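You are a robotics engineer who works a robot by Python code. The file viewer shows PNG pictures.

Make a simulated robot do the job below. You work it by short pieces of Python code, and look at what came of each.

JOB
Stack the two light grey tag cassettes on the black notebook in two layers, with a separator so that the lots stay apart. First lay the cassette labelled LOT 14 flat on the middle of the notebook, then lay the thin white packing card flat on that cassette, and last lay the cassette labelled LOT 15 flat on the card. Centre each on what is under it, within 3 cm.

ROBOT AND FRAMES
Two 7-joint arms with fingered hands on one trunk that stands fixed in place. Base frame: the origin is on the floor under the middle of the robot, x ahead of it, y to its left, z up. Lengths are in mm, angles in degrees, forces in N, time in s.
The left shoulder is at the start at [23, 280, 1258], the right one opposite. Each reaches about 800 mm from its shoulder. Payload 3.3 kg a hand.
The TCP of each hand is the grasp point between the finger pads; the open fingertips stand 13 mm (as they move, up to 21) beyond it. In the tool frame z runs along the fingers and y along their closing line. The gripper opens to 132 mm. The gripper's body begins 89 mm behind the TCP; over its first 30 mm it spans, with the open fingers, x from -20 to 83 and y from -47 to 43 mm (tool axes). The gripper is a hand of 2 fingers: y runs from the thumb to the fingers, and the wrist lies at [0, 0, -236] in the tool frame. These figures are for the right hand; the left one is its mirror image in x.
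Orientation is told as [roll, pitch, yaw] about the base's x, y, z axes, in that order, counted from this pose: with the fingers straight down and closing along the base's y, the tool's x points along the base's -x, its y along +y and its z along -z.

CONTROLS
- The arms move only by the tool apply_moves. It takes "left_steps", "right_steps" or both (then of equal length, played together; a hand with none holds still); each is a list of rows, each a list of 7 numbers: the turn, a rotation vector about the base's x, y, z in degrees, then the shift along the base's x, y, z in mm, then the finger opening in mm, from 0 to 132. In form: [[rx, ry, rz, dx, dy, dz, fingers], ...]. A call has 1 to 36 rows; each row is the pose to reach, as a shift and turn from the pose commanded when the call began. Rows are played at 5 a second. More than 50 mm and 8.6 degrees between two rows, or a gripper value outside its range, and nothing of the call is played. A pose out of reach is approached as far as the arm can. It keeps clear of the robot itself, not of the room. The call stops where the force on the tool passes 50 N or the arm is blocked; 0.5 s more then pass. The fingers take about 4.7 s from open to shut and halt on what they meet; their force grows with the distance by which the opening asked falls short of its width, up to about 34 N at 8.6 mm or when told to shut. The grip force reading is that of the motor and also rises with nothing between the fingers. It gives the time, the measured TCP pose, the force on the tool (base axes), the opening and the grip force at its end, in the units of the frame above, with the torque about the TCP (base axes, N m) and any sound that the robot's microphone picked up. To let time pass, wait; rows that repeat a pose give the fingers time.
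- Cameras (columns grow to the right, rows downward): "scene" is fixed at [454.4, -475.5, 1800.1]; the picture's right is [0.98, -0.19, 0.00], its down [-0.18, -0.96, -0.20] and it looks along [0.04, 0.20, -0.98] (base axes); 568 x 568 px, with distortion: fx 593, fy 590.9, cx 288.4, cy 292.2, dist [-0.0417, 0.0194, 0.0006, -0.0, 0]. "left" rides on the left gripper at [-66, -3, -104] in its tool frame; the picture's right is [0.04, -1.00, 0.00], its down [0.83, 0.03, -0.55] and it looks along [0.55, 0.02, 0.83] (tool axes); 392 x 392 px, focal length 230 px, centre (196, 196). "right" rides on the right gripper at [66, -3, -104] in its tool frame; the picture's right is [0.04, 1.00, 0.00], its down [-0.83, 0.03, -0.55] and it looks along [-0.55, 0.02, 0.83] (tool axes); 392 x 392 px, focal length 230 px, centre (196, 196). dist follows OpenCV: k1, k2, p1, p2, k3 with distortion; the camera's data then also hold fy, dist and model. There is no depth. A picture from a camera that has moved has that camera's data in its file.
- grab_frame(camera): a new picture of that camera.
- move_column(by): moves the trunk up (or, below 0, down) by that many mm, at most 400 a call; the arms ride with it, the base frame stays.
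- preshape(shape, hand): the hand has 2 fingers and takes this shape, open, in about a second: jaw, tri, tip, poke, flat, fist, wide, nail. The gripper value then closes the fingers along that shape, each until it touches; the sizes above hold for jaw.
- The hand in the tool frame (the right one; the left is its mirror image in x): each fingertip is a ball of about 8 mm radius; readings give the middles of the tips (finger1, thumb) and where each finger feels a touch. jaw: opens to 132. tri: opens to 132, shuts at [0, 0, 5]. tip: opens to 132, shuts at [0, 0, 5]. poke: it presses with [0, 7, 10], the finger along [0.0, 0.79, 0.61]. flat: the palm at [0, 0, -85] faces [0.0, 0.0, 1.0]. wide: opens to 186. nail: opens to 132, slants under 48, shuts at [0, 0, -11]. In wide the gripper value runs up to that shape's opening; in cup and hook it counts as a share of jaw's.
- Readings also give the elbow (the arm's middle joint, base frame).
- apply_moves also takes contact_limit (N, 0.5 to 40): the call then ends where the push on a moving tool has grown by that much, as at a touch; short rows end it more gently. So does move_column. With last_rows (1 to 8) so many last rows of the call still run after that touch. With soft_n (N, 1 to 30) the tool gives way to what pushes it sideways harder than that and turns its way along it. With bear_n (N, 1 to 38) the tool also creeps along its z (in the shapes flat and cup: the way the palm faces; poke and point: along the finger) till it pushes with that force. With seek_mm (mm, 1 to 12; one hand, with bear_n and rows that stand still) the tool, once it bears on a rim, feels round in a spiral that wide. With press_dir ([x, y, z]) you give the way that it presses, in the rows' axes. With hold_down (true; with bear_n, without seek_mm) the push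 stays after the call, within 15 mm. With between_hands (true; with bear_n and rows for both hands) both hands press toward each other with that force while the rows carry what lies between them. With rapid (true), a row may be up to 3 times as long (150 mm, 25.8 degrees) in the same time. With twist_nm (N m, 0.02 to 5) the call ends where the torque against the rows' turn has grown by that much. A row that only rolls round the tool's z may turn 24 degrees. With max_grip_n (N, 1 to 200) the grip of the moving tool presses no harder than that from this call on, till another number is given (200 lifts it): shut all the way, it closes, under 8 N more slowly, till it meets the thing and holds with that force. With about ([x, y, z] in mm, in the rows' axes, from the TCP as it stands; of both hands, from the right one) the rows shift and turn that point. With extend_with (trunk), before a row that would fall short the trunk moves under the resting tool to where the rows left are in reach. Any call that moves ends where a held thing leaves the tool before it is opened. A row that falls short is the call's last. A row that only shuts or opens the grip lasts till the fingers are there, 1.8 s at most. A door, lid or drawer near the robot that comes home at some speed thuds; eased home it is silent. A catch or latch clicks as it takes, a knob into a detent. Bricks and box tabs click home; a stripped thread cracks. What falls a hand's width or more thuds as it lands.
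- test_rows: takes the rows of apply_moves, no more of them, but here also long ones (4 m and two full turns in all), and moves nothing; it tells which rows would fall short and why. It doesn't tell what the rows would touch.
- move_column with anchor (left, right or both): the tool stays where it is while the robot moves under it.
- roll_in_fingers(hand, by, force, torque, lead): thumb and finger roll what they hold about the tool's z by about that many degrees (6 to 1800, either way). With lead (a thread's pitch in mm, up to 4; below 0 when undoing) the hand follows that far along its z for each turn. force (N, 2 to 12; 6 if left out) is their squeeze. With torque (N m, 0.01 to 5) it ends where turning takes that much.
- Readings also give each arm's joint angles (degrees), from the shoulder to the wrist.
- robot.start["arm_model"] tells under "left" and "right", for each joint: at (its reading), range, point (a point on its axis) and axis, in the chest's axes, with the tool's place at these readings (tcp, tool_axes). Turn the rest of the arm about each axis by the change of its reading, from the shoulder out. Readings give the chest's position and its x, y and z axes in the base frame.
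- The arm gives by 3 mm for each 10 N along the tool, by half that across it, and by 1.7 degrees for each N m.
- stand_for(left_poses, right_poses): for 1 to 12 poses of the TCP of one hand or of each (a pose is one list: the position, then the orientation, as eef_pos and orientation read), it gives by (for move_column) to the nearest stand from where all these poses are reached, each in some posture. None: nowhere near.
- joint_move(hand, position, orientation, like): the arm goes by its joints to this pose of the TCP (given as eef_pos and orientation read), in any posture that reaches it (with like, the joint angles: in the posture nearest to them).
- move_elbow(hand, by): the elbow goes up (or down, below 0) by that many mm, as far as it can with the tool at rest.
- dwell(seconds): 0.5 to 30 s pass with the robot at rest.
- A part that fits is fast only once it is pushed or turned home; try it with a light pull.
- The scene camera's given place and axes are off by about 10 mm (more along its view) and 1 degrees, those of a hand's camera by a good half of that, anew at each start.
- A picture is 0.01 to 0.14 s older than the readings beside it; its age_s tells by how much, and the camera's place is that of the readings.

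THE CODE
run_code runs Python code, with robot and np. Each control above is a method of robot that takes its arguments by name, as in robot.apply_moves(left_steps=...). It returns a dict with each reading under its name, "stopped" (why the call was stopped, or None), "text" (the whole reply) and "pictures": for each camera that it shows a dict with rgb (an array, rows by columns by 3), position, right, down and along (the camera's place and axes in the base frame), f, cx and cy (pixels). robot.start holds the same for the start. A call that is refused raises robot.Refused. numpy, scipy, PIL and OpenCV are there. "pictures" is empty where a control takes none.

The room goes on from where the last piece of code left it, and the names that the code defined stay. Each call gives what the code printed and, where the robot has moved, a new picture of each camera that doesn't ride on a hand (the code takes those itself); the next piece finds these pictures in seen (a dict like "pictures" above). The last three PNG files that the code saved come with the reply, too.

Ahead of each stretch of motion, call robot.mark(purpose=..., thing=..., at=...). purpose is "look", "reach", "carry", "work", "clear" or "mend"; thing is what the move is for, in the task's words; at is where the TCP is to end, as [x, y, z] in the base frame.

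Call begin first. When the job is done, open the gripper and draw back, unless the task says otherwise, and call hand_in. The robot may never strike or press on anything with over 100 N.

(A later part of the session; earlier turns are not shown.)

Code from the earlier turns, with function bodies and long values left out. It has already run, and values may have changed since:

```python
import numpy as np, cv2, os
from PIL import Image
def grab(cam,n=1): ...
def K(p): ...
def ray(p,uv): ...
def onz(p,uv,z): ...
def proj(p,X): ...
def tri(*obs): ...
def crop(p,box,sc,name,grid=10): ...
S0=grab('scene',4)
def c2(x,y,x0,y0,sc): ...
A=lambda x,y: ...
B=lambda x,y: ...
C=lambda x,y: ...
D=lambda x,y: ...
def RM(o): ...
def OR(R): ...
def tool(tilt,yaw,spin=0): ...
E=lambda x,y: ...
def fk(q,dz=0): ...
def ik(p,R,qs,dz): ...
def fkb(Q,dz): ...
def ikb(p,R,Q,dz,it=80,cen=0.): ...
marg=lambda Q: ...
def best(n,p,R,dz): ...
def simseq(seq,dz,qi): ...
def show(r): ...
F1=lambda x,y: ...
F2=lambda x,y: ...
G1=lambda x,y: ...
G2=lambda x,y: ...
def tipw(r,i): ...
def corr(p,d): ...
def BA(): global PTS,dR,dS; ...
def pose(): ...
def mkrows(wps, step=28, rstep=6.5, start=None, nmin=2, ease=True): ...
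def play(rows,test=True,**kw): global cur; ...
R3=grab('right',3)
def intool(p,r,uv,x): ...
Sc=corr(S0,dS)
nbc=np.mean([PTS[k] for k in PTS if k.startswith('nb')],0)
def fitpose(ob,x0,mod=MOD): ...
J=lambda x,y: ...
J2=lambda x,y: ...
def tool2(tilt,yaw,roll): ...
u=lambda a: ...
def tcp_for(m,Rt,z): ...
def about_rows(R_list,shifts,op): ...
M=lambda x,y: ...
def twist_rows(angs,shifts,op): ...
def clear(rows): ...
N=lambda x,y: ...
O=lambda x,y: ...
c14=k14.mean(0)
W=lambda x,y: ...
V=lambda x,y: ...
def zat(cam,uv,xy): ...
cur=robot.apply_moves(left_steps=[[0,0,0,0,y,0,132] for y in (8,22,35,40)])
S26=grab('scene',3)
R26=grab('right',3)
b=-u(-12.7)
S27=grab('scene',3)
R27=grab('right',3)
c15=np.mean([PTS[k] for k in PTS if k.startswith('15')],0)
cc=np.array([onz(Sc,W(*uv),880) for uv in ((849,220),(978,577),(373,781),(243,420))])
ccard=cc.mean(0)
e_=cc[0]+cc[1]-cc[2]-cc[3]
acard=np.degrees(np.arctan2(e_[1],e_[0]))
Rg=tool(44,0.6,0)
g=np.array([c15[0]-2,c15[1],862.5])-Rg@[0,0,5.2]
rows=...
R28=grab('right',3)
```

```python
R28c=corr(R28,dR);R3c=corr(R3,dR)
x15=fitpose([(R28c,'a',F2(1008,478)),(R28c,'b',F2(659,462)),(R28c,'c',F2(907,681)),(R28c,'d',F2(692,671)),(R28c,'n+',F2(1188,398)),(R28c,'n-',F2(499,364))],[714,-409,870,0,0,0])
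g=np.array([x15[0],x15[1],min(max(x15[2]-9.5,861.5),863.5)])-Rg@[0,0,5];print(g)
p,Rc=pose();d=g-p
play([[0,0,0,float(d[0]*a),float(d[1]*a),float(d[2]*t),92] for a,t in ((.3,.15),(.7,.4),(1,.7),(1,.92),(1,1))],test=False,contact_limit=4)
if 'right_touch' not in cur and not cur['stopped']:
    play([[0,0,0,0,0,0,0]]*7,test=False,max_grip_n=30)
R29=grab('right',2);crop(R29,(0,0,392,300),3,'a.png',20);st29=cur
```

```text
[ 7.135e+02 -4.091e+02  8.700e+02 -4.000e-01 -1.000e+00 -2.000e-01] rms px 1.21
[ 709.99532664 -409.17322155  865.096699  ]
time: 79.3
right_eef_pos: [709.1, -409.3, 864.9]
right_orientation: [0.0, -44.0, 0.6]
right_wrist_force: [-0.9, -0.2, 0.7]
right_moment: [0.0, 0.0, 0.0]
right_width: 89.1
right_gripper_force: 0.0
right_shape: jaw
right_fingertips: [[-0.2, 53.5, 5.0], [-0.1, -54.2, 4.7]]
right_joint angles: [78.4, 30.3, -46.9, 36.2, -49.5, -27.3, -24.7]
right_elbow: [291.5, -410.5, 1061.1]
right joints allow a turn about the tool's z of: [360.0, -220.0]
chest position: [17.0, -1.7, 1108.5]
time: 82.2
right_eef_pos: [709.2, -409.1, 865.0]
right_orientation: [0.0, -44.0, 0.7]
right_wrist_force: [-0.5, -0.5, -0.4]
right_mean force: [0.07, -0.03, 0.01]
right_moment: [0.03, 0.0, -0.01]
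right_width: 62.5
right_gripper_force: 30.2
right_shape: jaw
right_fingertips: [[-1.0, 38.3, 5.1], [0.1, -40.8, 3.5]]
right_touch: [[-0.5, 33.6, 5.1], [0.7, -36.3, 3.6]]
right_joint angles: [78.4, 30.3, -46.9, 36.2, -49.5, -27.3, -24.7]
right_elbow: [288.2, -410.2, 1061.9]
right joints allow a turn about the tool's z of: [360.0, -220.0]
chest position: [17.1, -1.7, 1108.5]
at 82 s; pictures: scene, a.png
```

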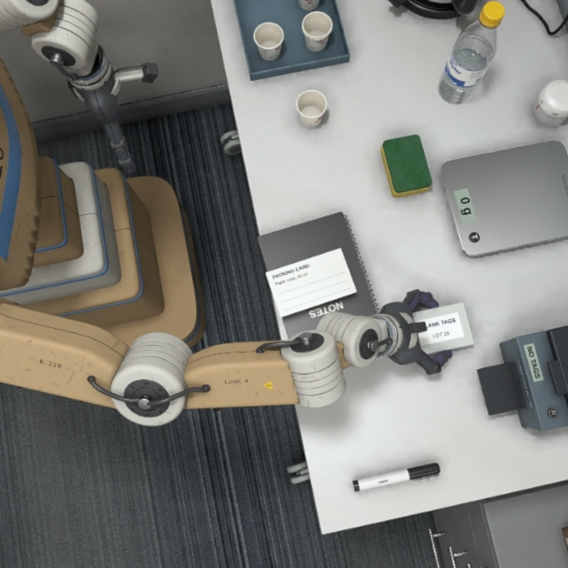

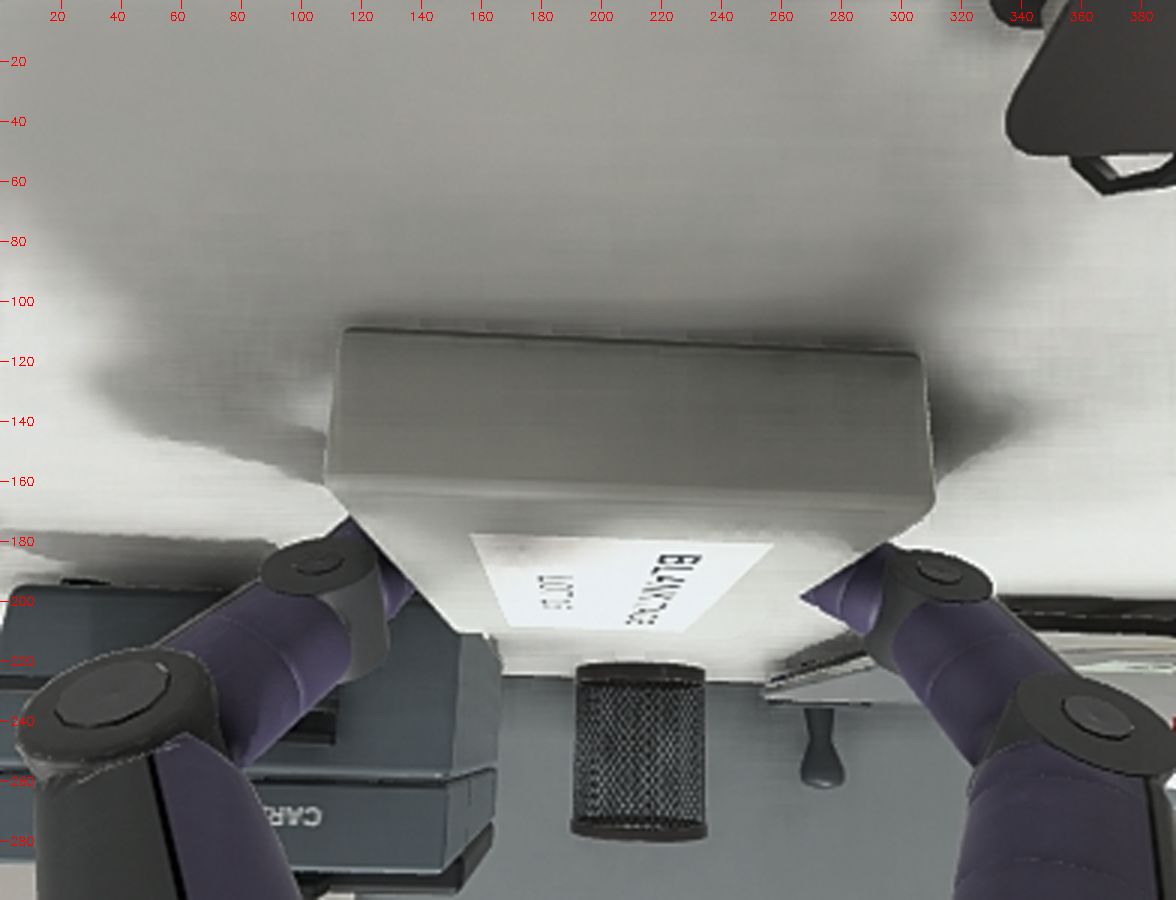

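```python
Rp=tool(44,7,0)
robot.mark(purpose='carry',thing='cassette LOT 15',at=[529,-294,899])
play(mkrows([([704,-407,900],tool(44,1,0),0),([625,-355,928],tool(44,4,0),0),([535,-297,924],Rp,0),([529,-294,909],Rp,0)],step=19));st30=cur
R30=grab('right',2);crop(R30,(0,0,392,300),3,'a.png',20)
S30=grab('scene',3);crop(S30,(235,220,375,335),8,'b.png')
```

```text
TEST every row is in reach
right fingertips at the last pose, as now bent (base frame): [[528.0, -255.0, 906.0], [537.0, -334.0, 907.0]]
time: 86.8
right_eef_pos: [528.3, -293.2, 908.9]
right_orientation: [0.1, -44.1, 7.1]
right_wrist_force: [0.4, -0.1, -0.3]
right_moment: [-0.01, -0.02, 0.0]
right_width: 62.4
right_gripper_force: 30.1
right_shape: jaw
right_fingertips: [[-1.0, 38.3, 5.1], [0.1, -40.8, 3.5]]
right_touch: [[-0.4, 33.6, 5.2], [-0.6, -36.2, 4.1]]
right_joint angles: [82.9, 52.4, -66.4, 115.0, -77.1, -33.9, 45.1]
right_elbow: [228.7, -496.1, 1086.1]
right joints allow a turn about the tool's z of: [130.0, -220.0]
chest position: [16.6, -2.1, 1109.8]
at 87 s; pictures: scene, a.png, b.png
```

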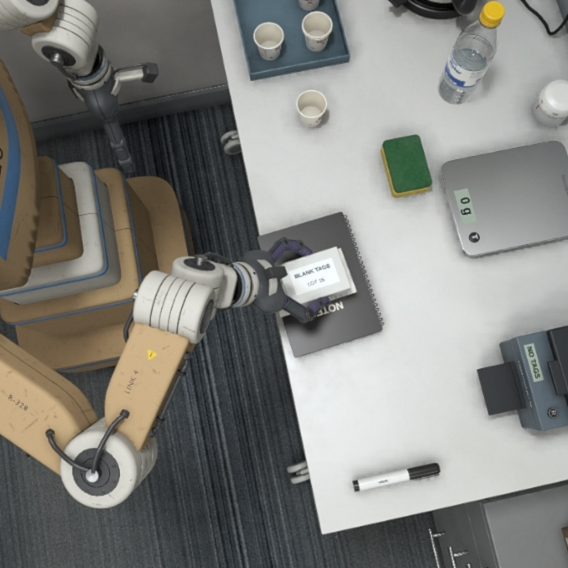

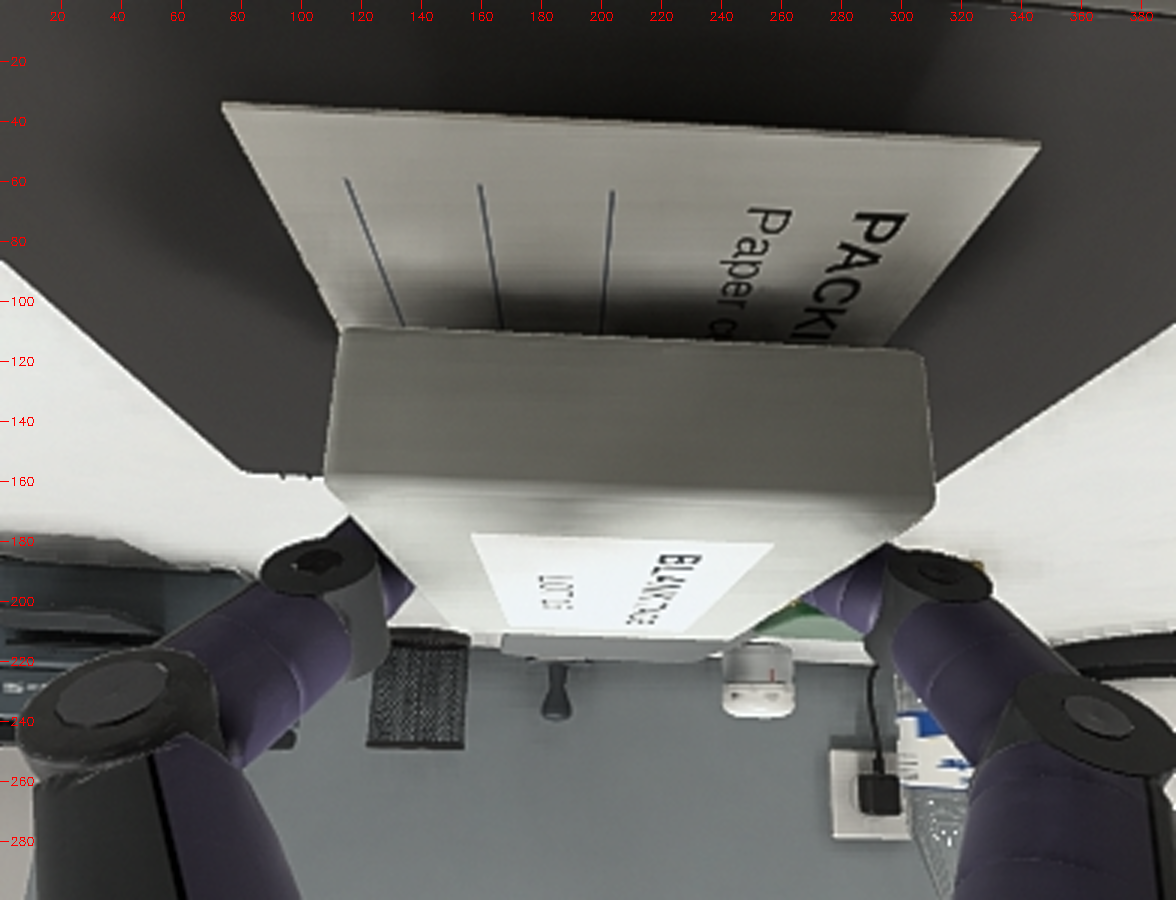

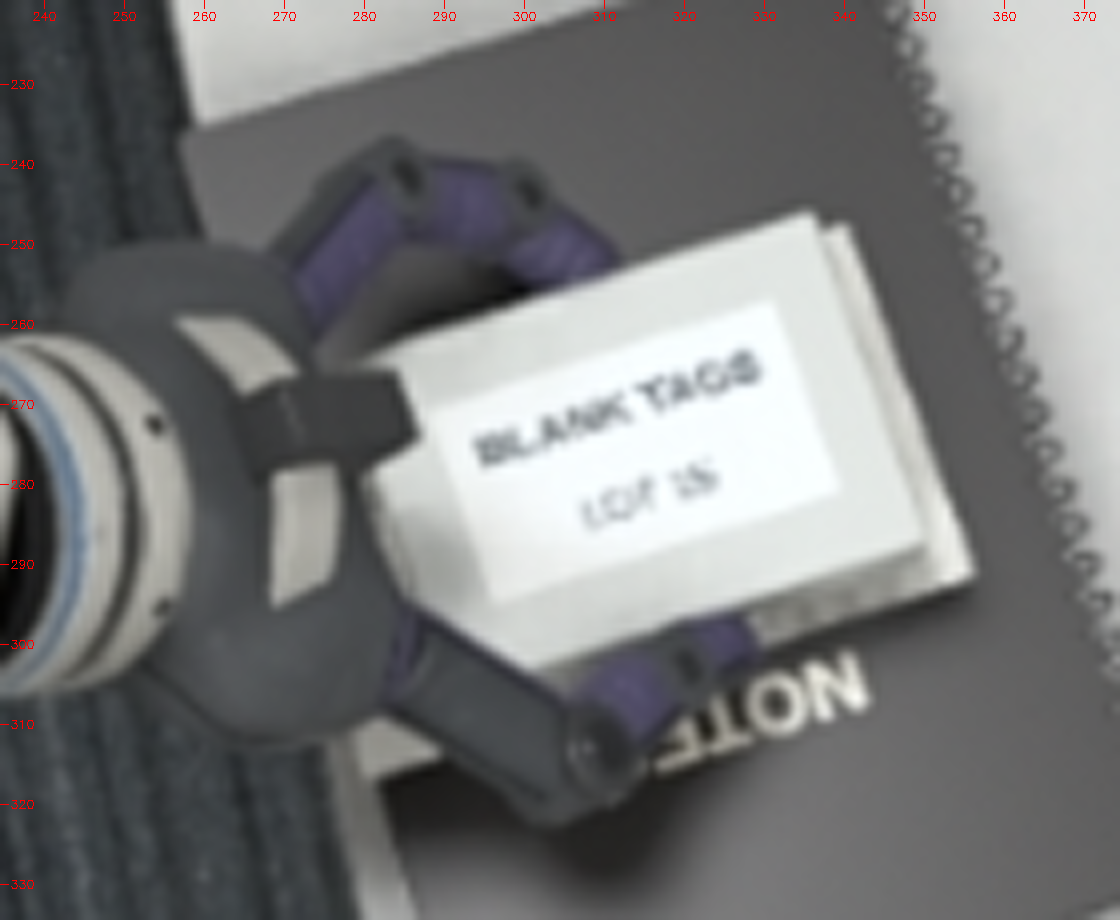

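```python
l=np.array([onz(Sc,W(*uv),910) for uv in ((773,299),(839,489),(494,606),(430,411))]).mean(0);print(l,l-ccard,l-c14)
d=np.clip(np.array([533.5,-294.3])-l[:2],-4,4)
play([[0,0,0,float(d[0]),float(d[1]),-z,0] for z in (3,6,8,10,11.5,13,14.5)],test=False,contact_limit=3);st31=cur
R31=grab('right',2);crop(R31,(0,0,392,300),3,'a.png',20)
```

```text
[ 531.3749917  -293.24817215  910.        ] [ 3.29725882  2.29836213 30.        ] [-6.10356881  0.21220164 30.5       ]
time: 88.4
right_eef_pos: [531.2, -294.9, 898.8]
right_orientation: [0.1, -44.2, 7.0]
right_wrist_force: [-0.1, 0.5, 0.8]
right_moment: [0.04, -0.03, -0.01]
right_width: 62.4
right_gripper_force: 29.4
right_shape: jaw
right_fingertips: [[-1.0, 38.3, 5.1], [0.1, -40.8, 3.5]]
right_touch: [[-0.5, 34.4, 5.3], [-0.5, -35.8, 3.3]]
right_joint angles: [84.3, 53.3, -71.1, 114.4, -72.5, -34.1, 43.6]
right_elbow: [227.7, -498.1, 1087.9]
right joints allow a turn about the tool's z of: [130.0, -220.0]
chest position: [16.4, -2.1, 1110.3]
stopped in row 6 (right hand): the force on the tool changed by as much as was asked; the commanded pose now lies on the row's line, as far along as the tool got
at 88 s; pictures: scene, a.png
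```

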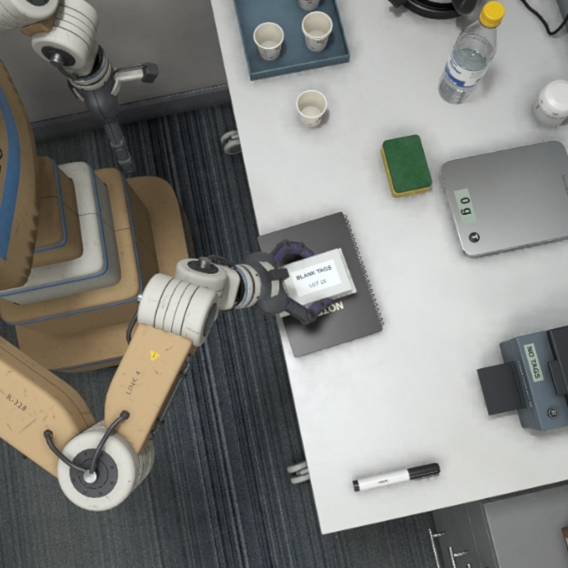

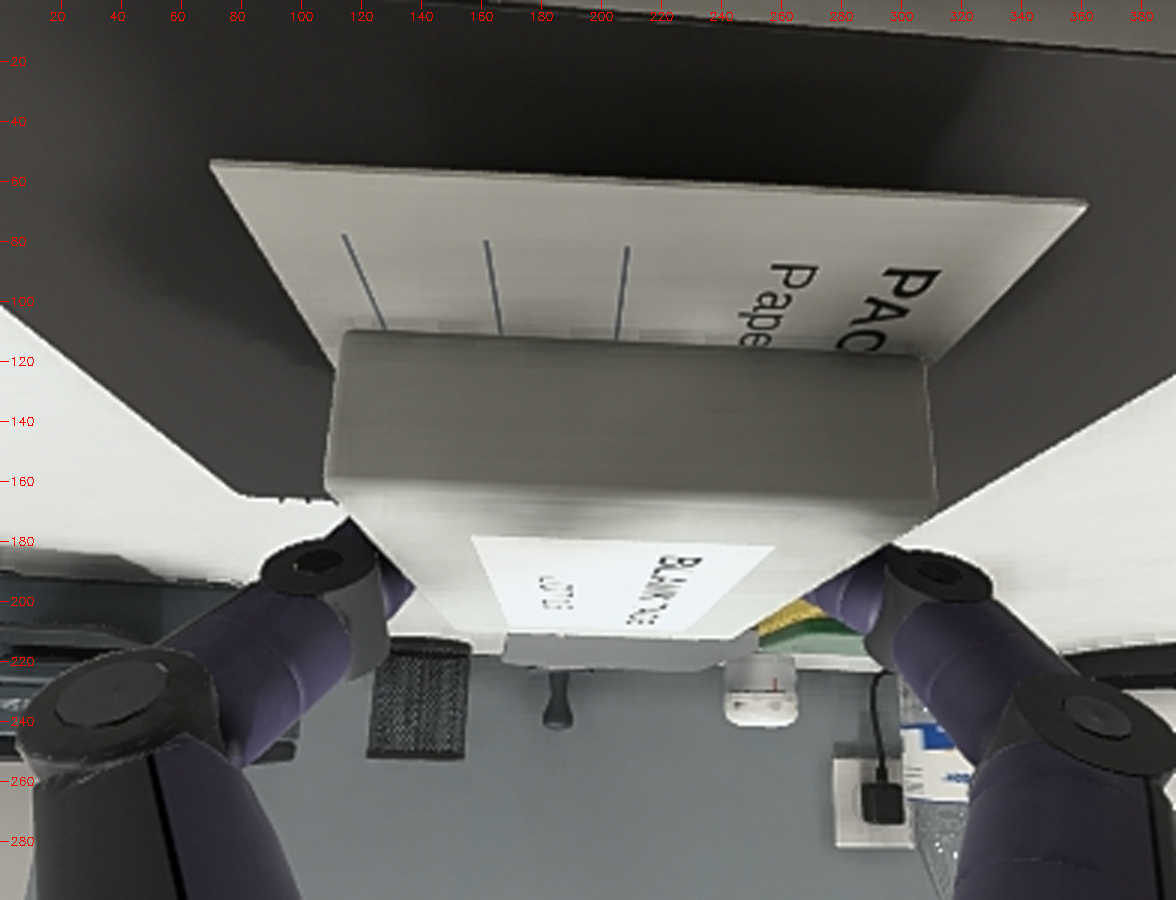

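```python
rows=mkrows([([516,-298,936],tool(45,7,0),96),([450,-360,985],tool(48,10,0),96)],step=18)
t=robot.test_rows(right_steps=rows)['text'];print(t)
robot.mark(purpose='clear',thing='cassette LOT 15',at=[450,-360,985])
play([[0,0,0,0,0,0,92]],test=False)
if cur['right_width']>82 and t.startswith('every'): play(rows,test=False)
R32=grab('right',2);crop(R32,(0,0,392,300),3,'a.png',20)
S32=grab('scene',4);crop(S32,(235,195,395,365),7,'b.png')
df=np.abs(S32['rgb'].astype(int)-S0['rgb']).max(2);Image.fromarray(np.clip(df*4,0,255).astype(np.uint8)).resize((852,852)).save('c.png')
```

```text
every row is in reach
right fingertips at the last pose, as now bent (base frame): [[447.0, -322.0, 983.0], [460.0, -399.0, 984.0]]
time: 89.7
right_eef_pos: [531.4, -294.8, 898.8]
right_orientation: [0.1, -44.2, 7.1]
right_wrist_force: [0.8, -0.5, 0.1]
right_mean force: [-0.09, 0.08, 0.19]
right_moment: [-0.01, -0.02, 0.02]
right_width: 93.1
right_gripper_force: 0.1
right_shape: jaw
right_fingertips: [[0.4, 53.5, 4.9], [-0.4, -54.6, 4.3]]
right_joint angles: [84.3, 53.3, -71.1, 114.4, -72.5, -34.1, 43.6]
right_elbow: [227.7, -498.1, 1087.9]
right joints allow a turn about the tool's z of: [130.0, -220.0]
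chest position: [16.5, -2.2, 1110.3]
time: 92.2
right_eef_pos: [451.3, -361.0, 985.1]
right_orientation: [-0.2, -47.9, 10.1]
right_wrist_force: [0.0, -0.1, 0.6]
right_moment: [0.01, -0.01, 0.03]
right_width: 95.8
right_gripper_force: 0.2
right_shape: jaw
right_fingertips: [[-0.2, 55.7, 5.8], [-0.4, -56.8, 4.7]]
right_joint angles: [108.6, 76.9, -79.0, 134.1, -73.8, -14.9, 46.1]
right_elbow: [120.0, -559.1, 1137.2]
right joints allow a turn about the tool's z of: [120.0, -210.0]
chest position: [15.3, -2.4, 1109.4]
at 92 s; pictures: scene, a.png, b.png, c.png
```

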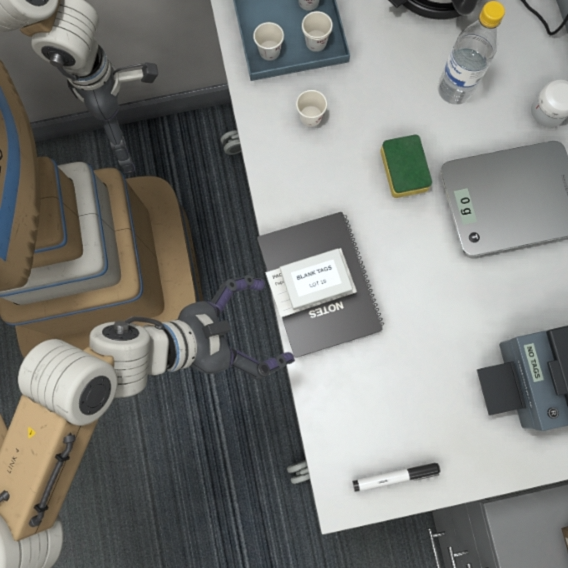

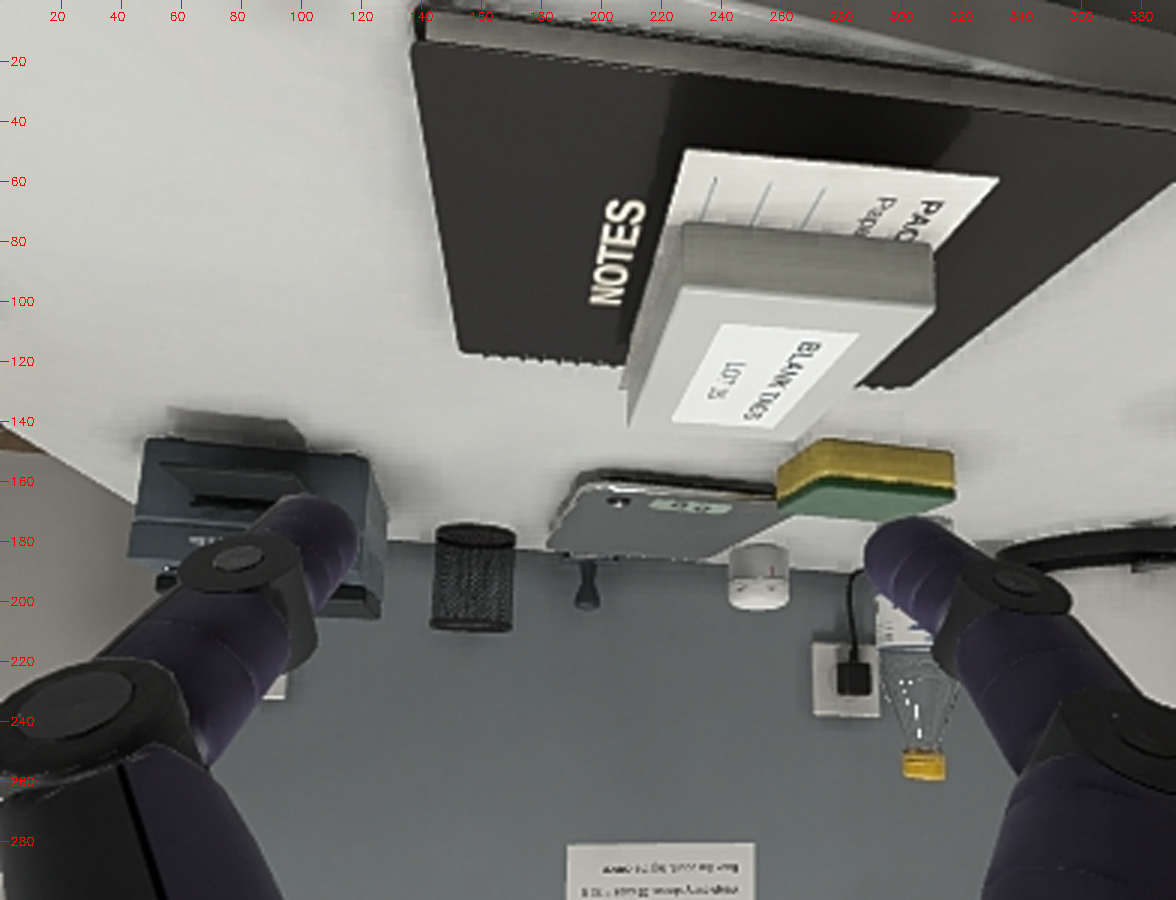

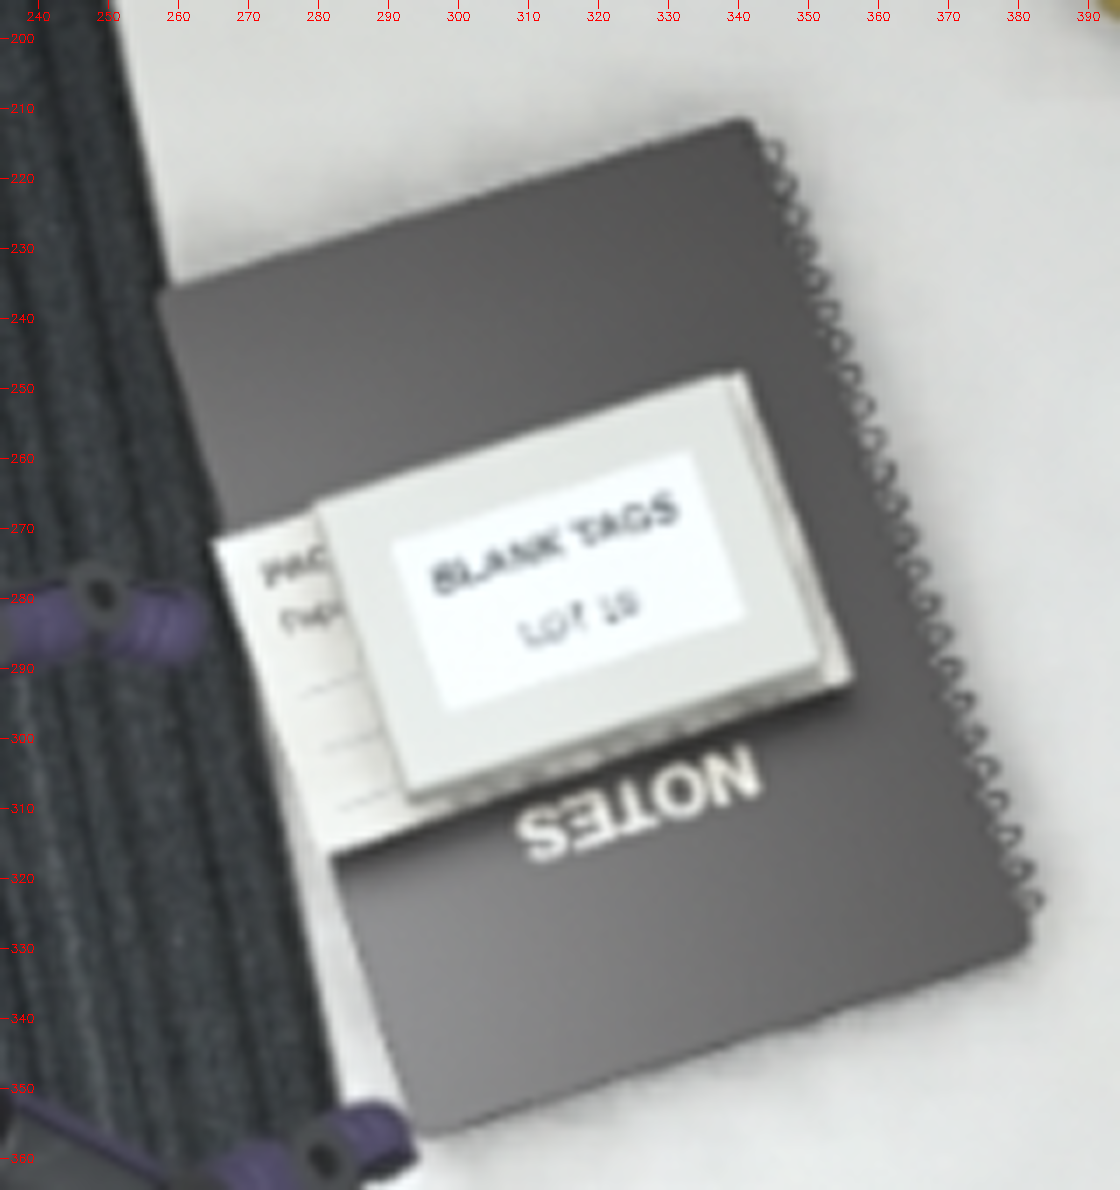

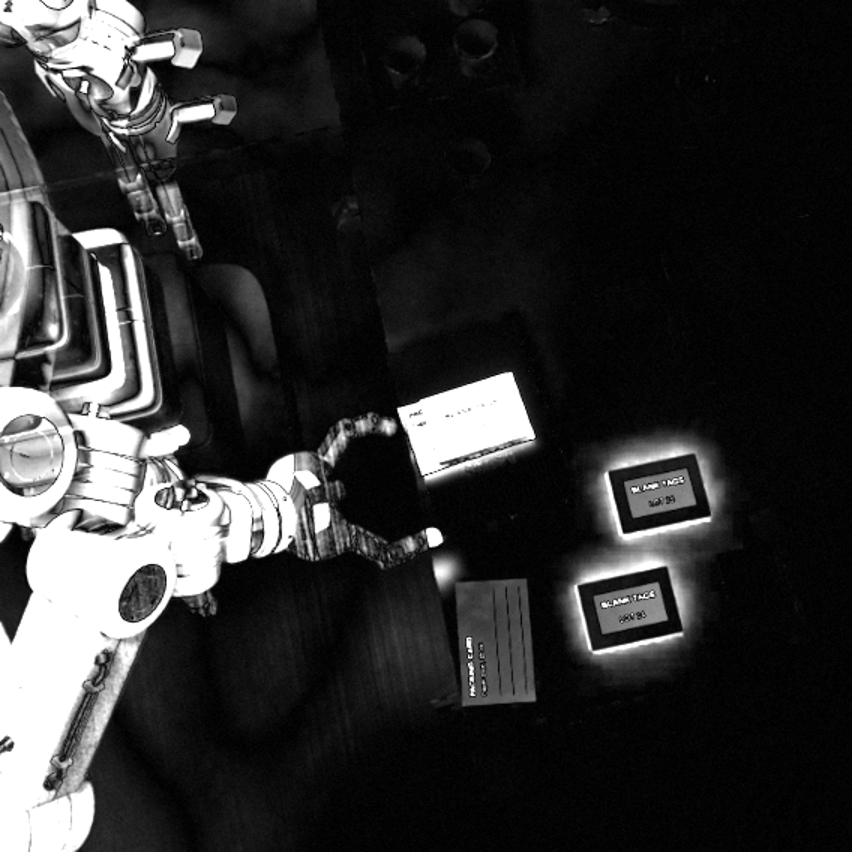

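```python
Z=lambda x,y:c2(x,y,235,195,7)
l=np.array([onz(Sc,Z(*uv),900.5) for uv in ((688,449),(747,612),(446,712),(388,542))]).mean(0)
c=np.array([onz(Sc,Z(*uv),880) for uv in ((743,369),(856,680),(326,858),(211,541))]).mean(0)
print('14-nb',np.linalg.norm((c14-nbc)[:2]),'card-14',np.linalg.norm((c-c14)[:2]),'15-card',np.linalg.norm((l-c)[:2]))
```

```text
14-nb 5.2603256066710635 card-14 9.71132067775748 15-card 6.890832841501719
at 92 s; pictures: none, as the robot has not moved
```

Request:
hand_in()

```text
Handed in.
```

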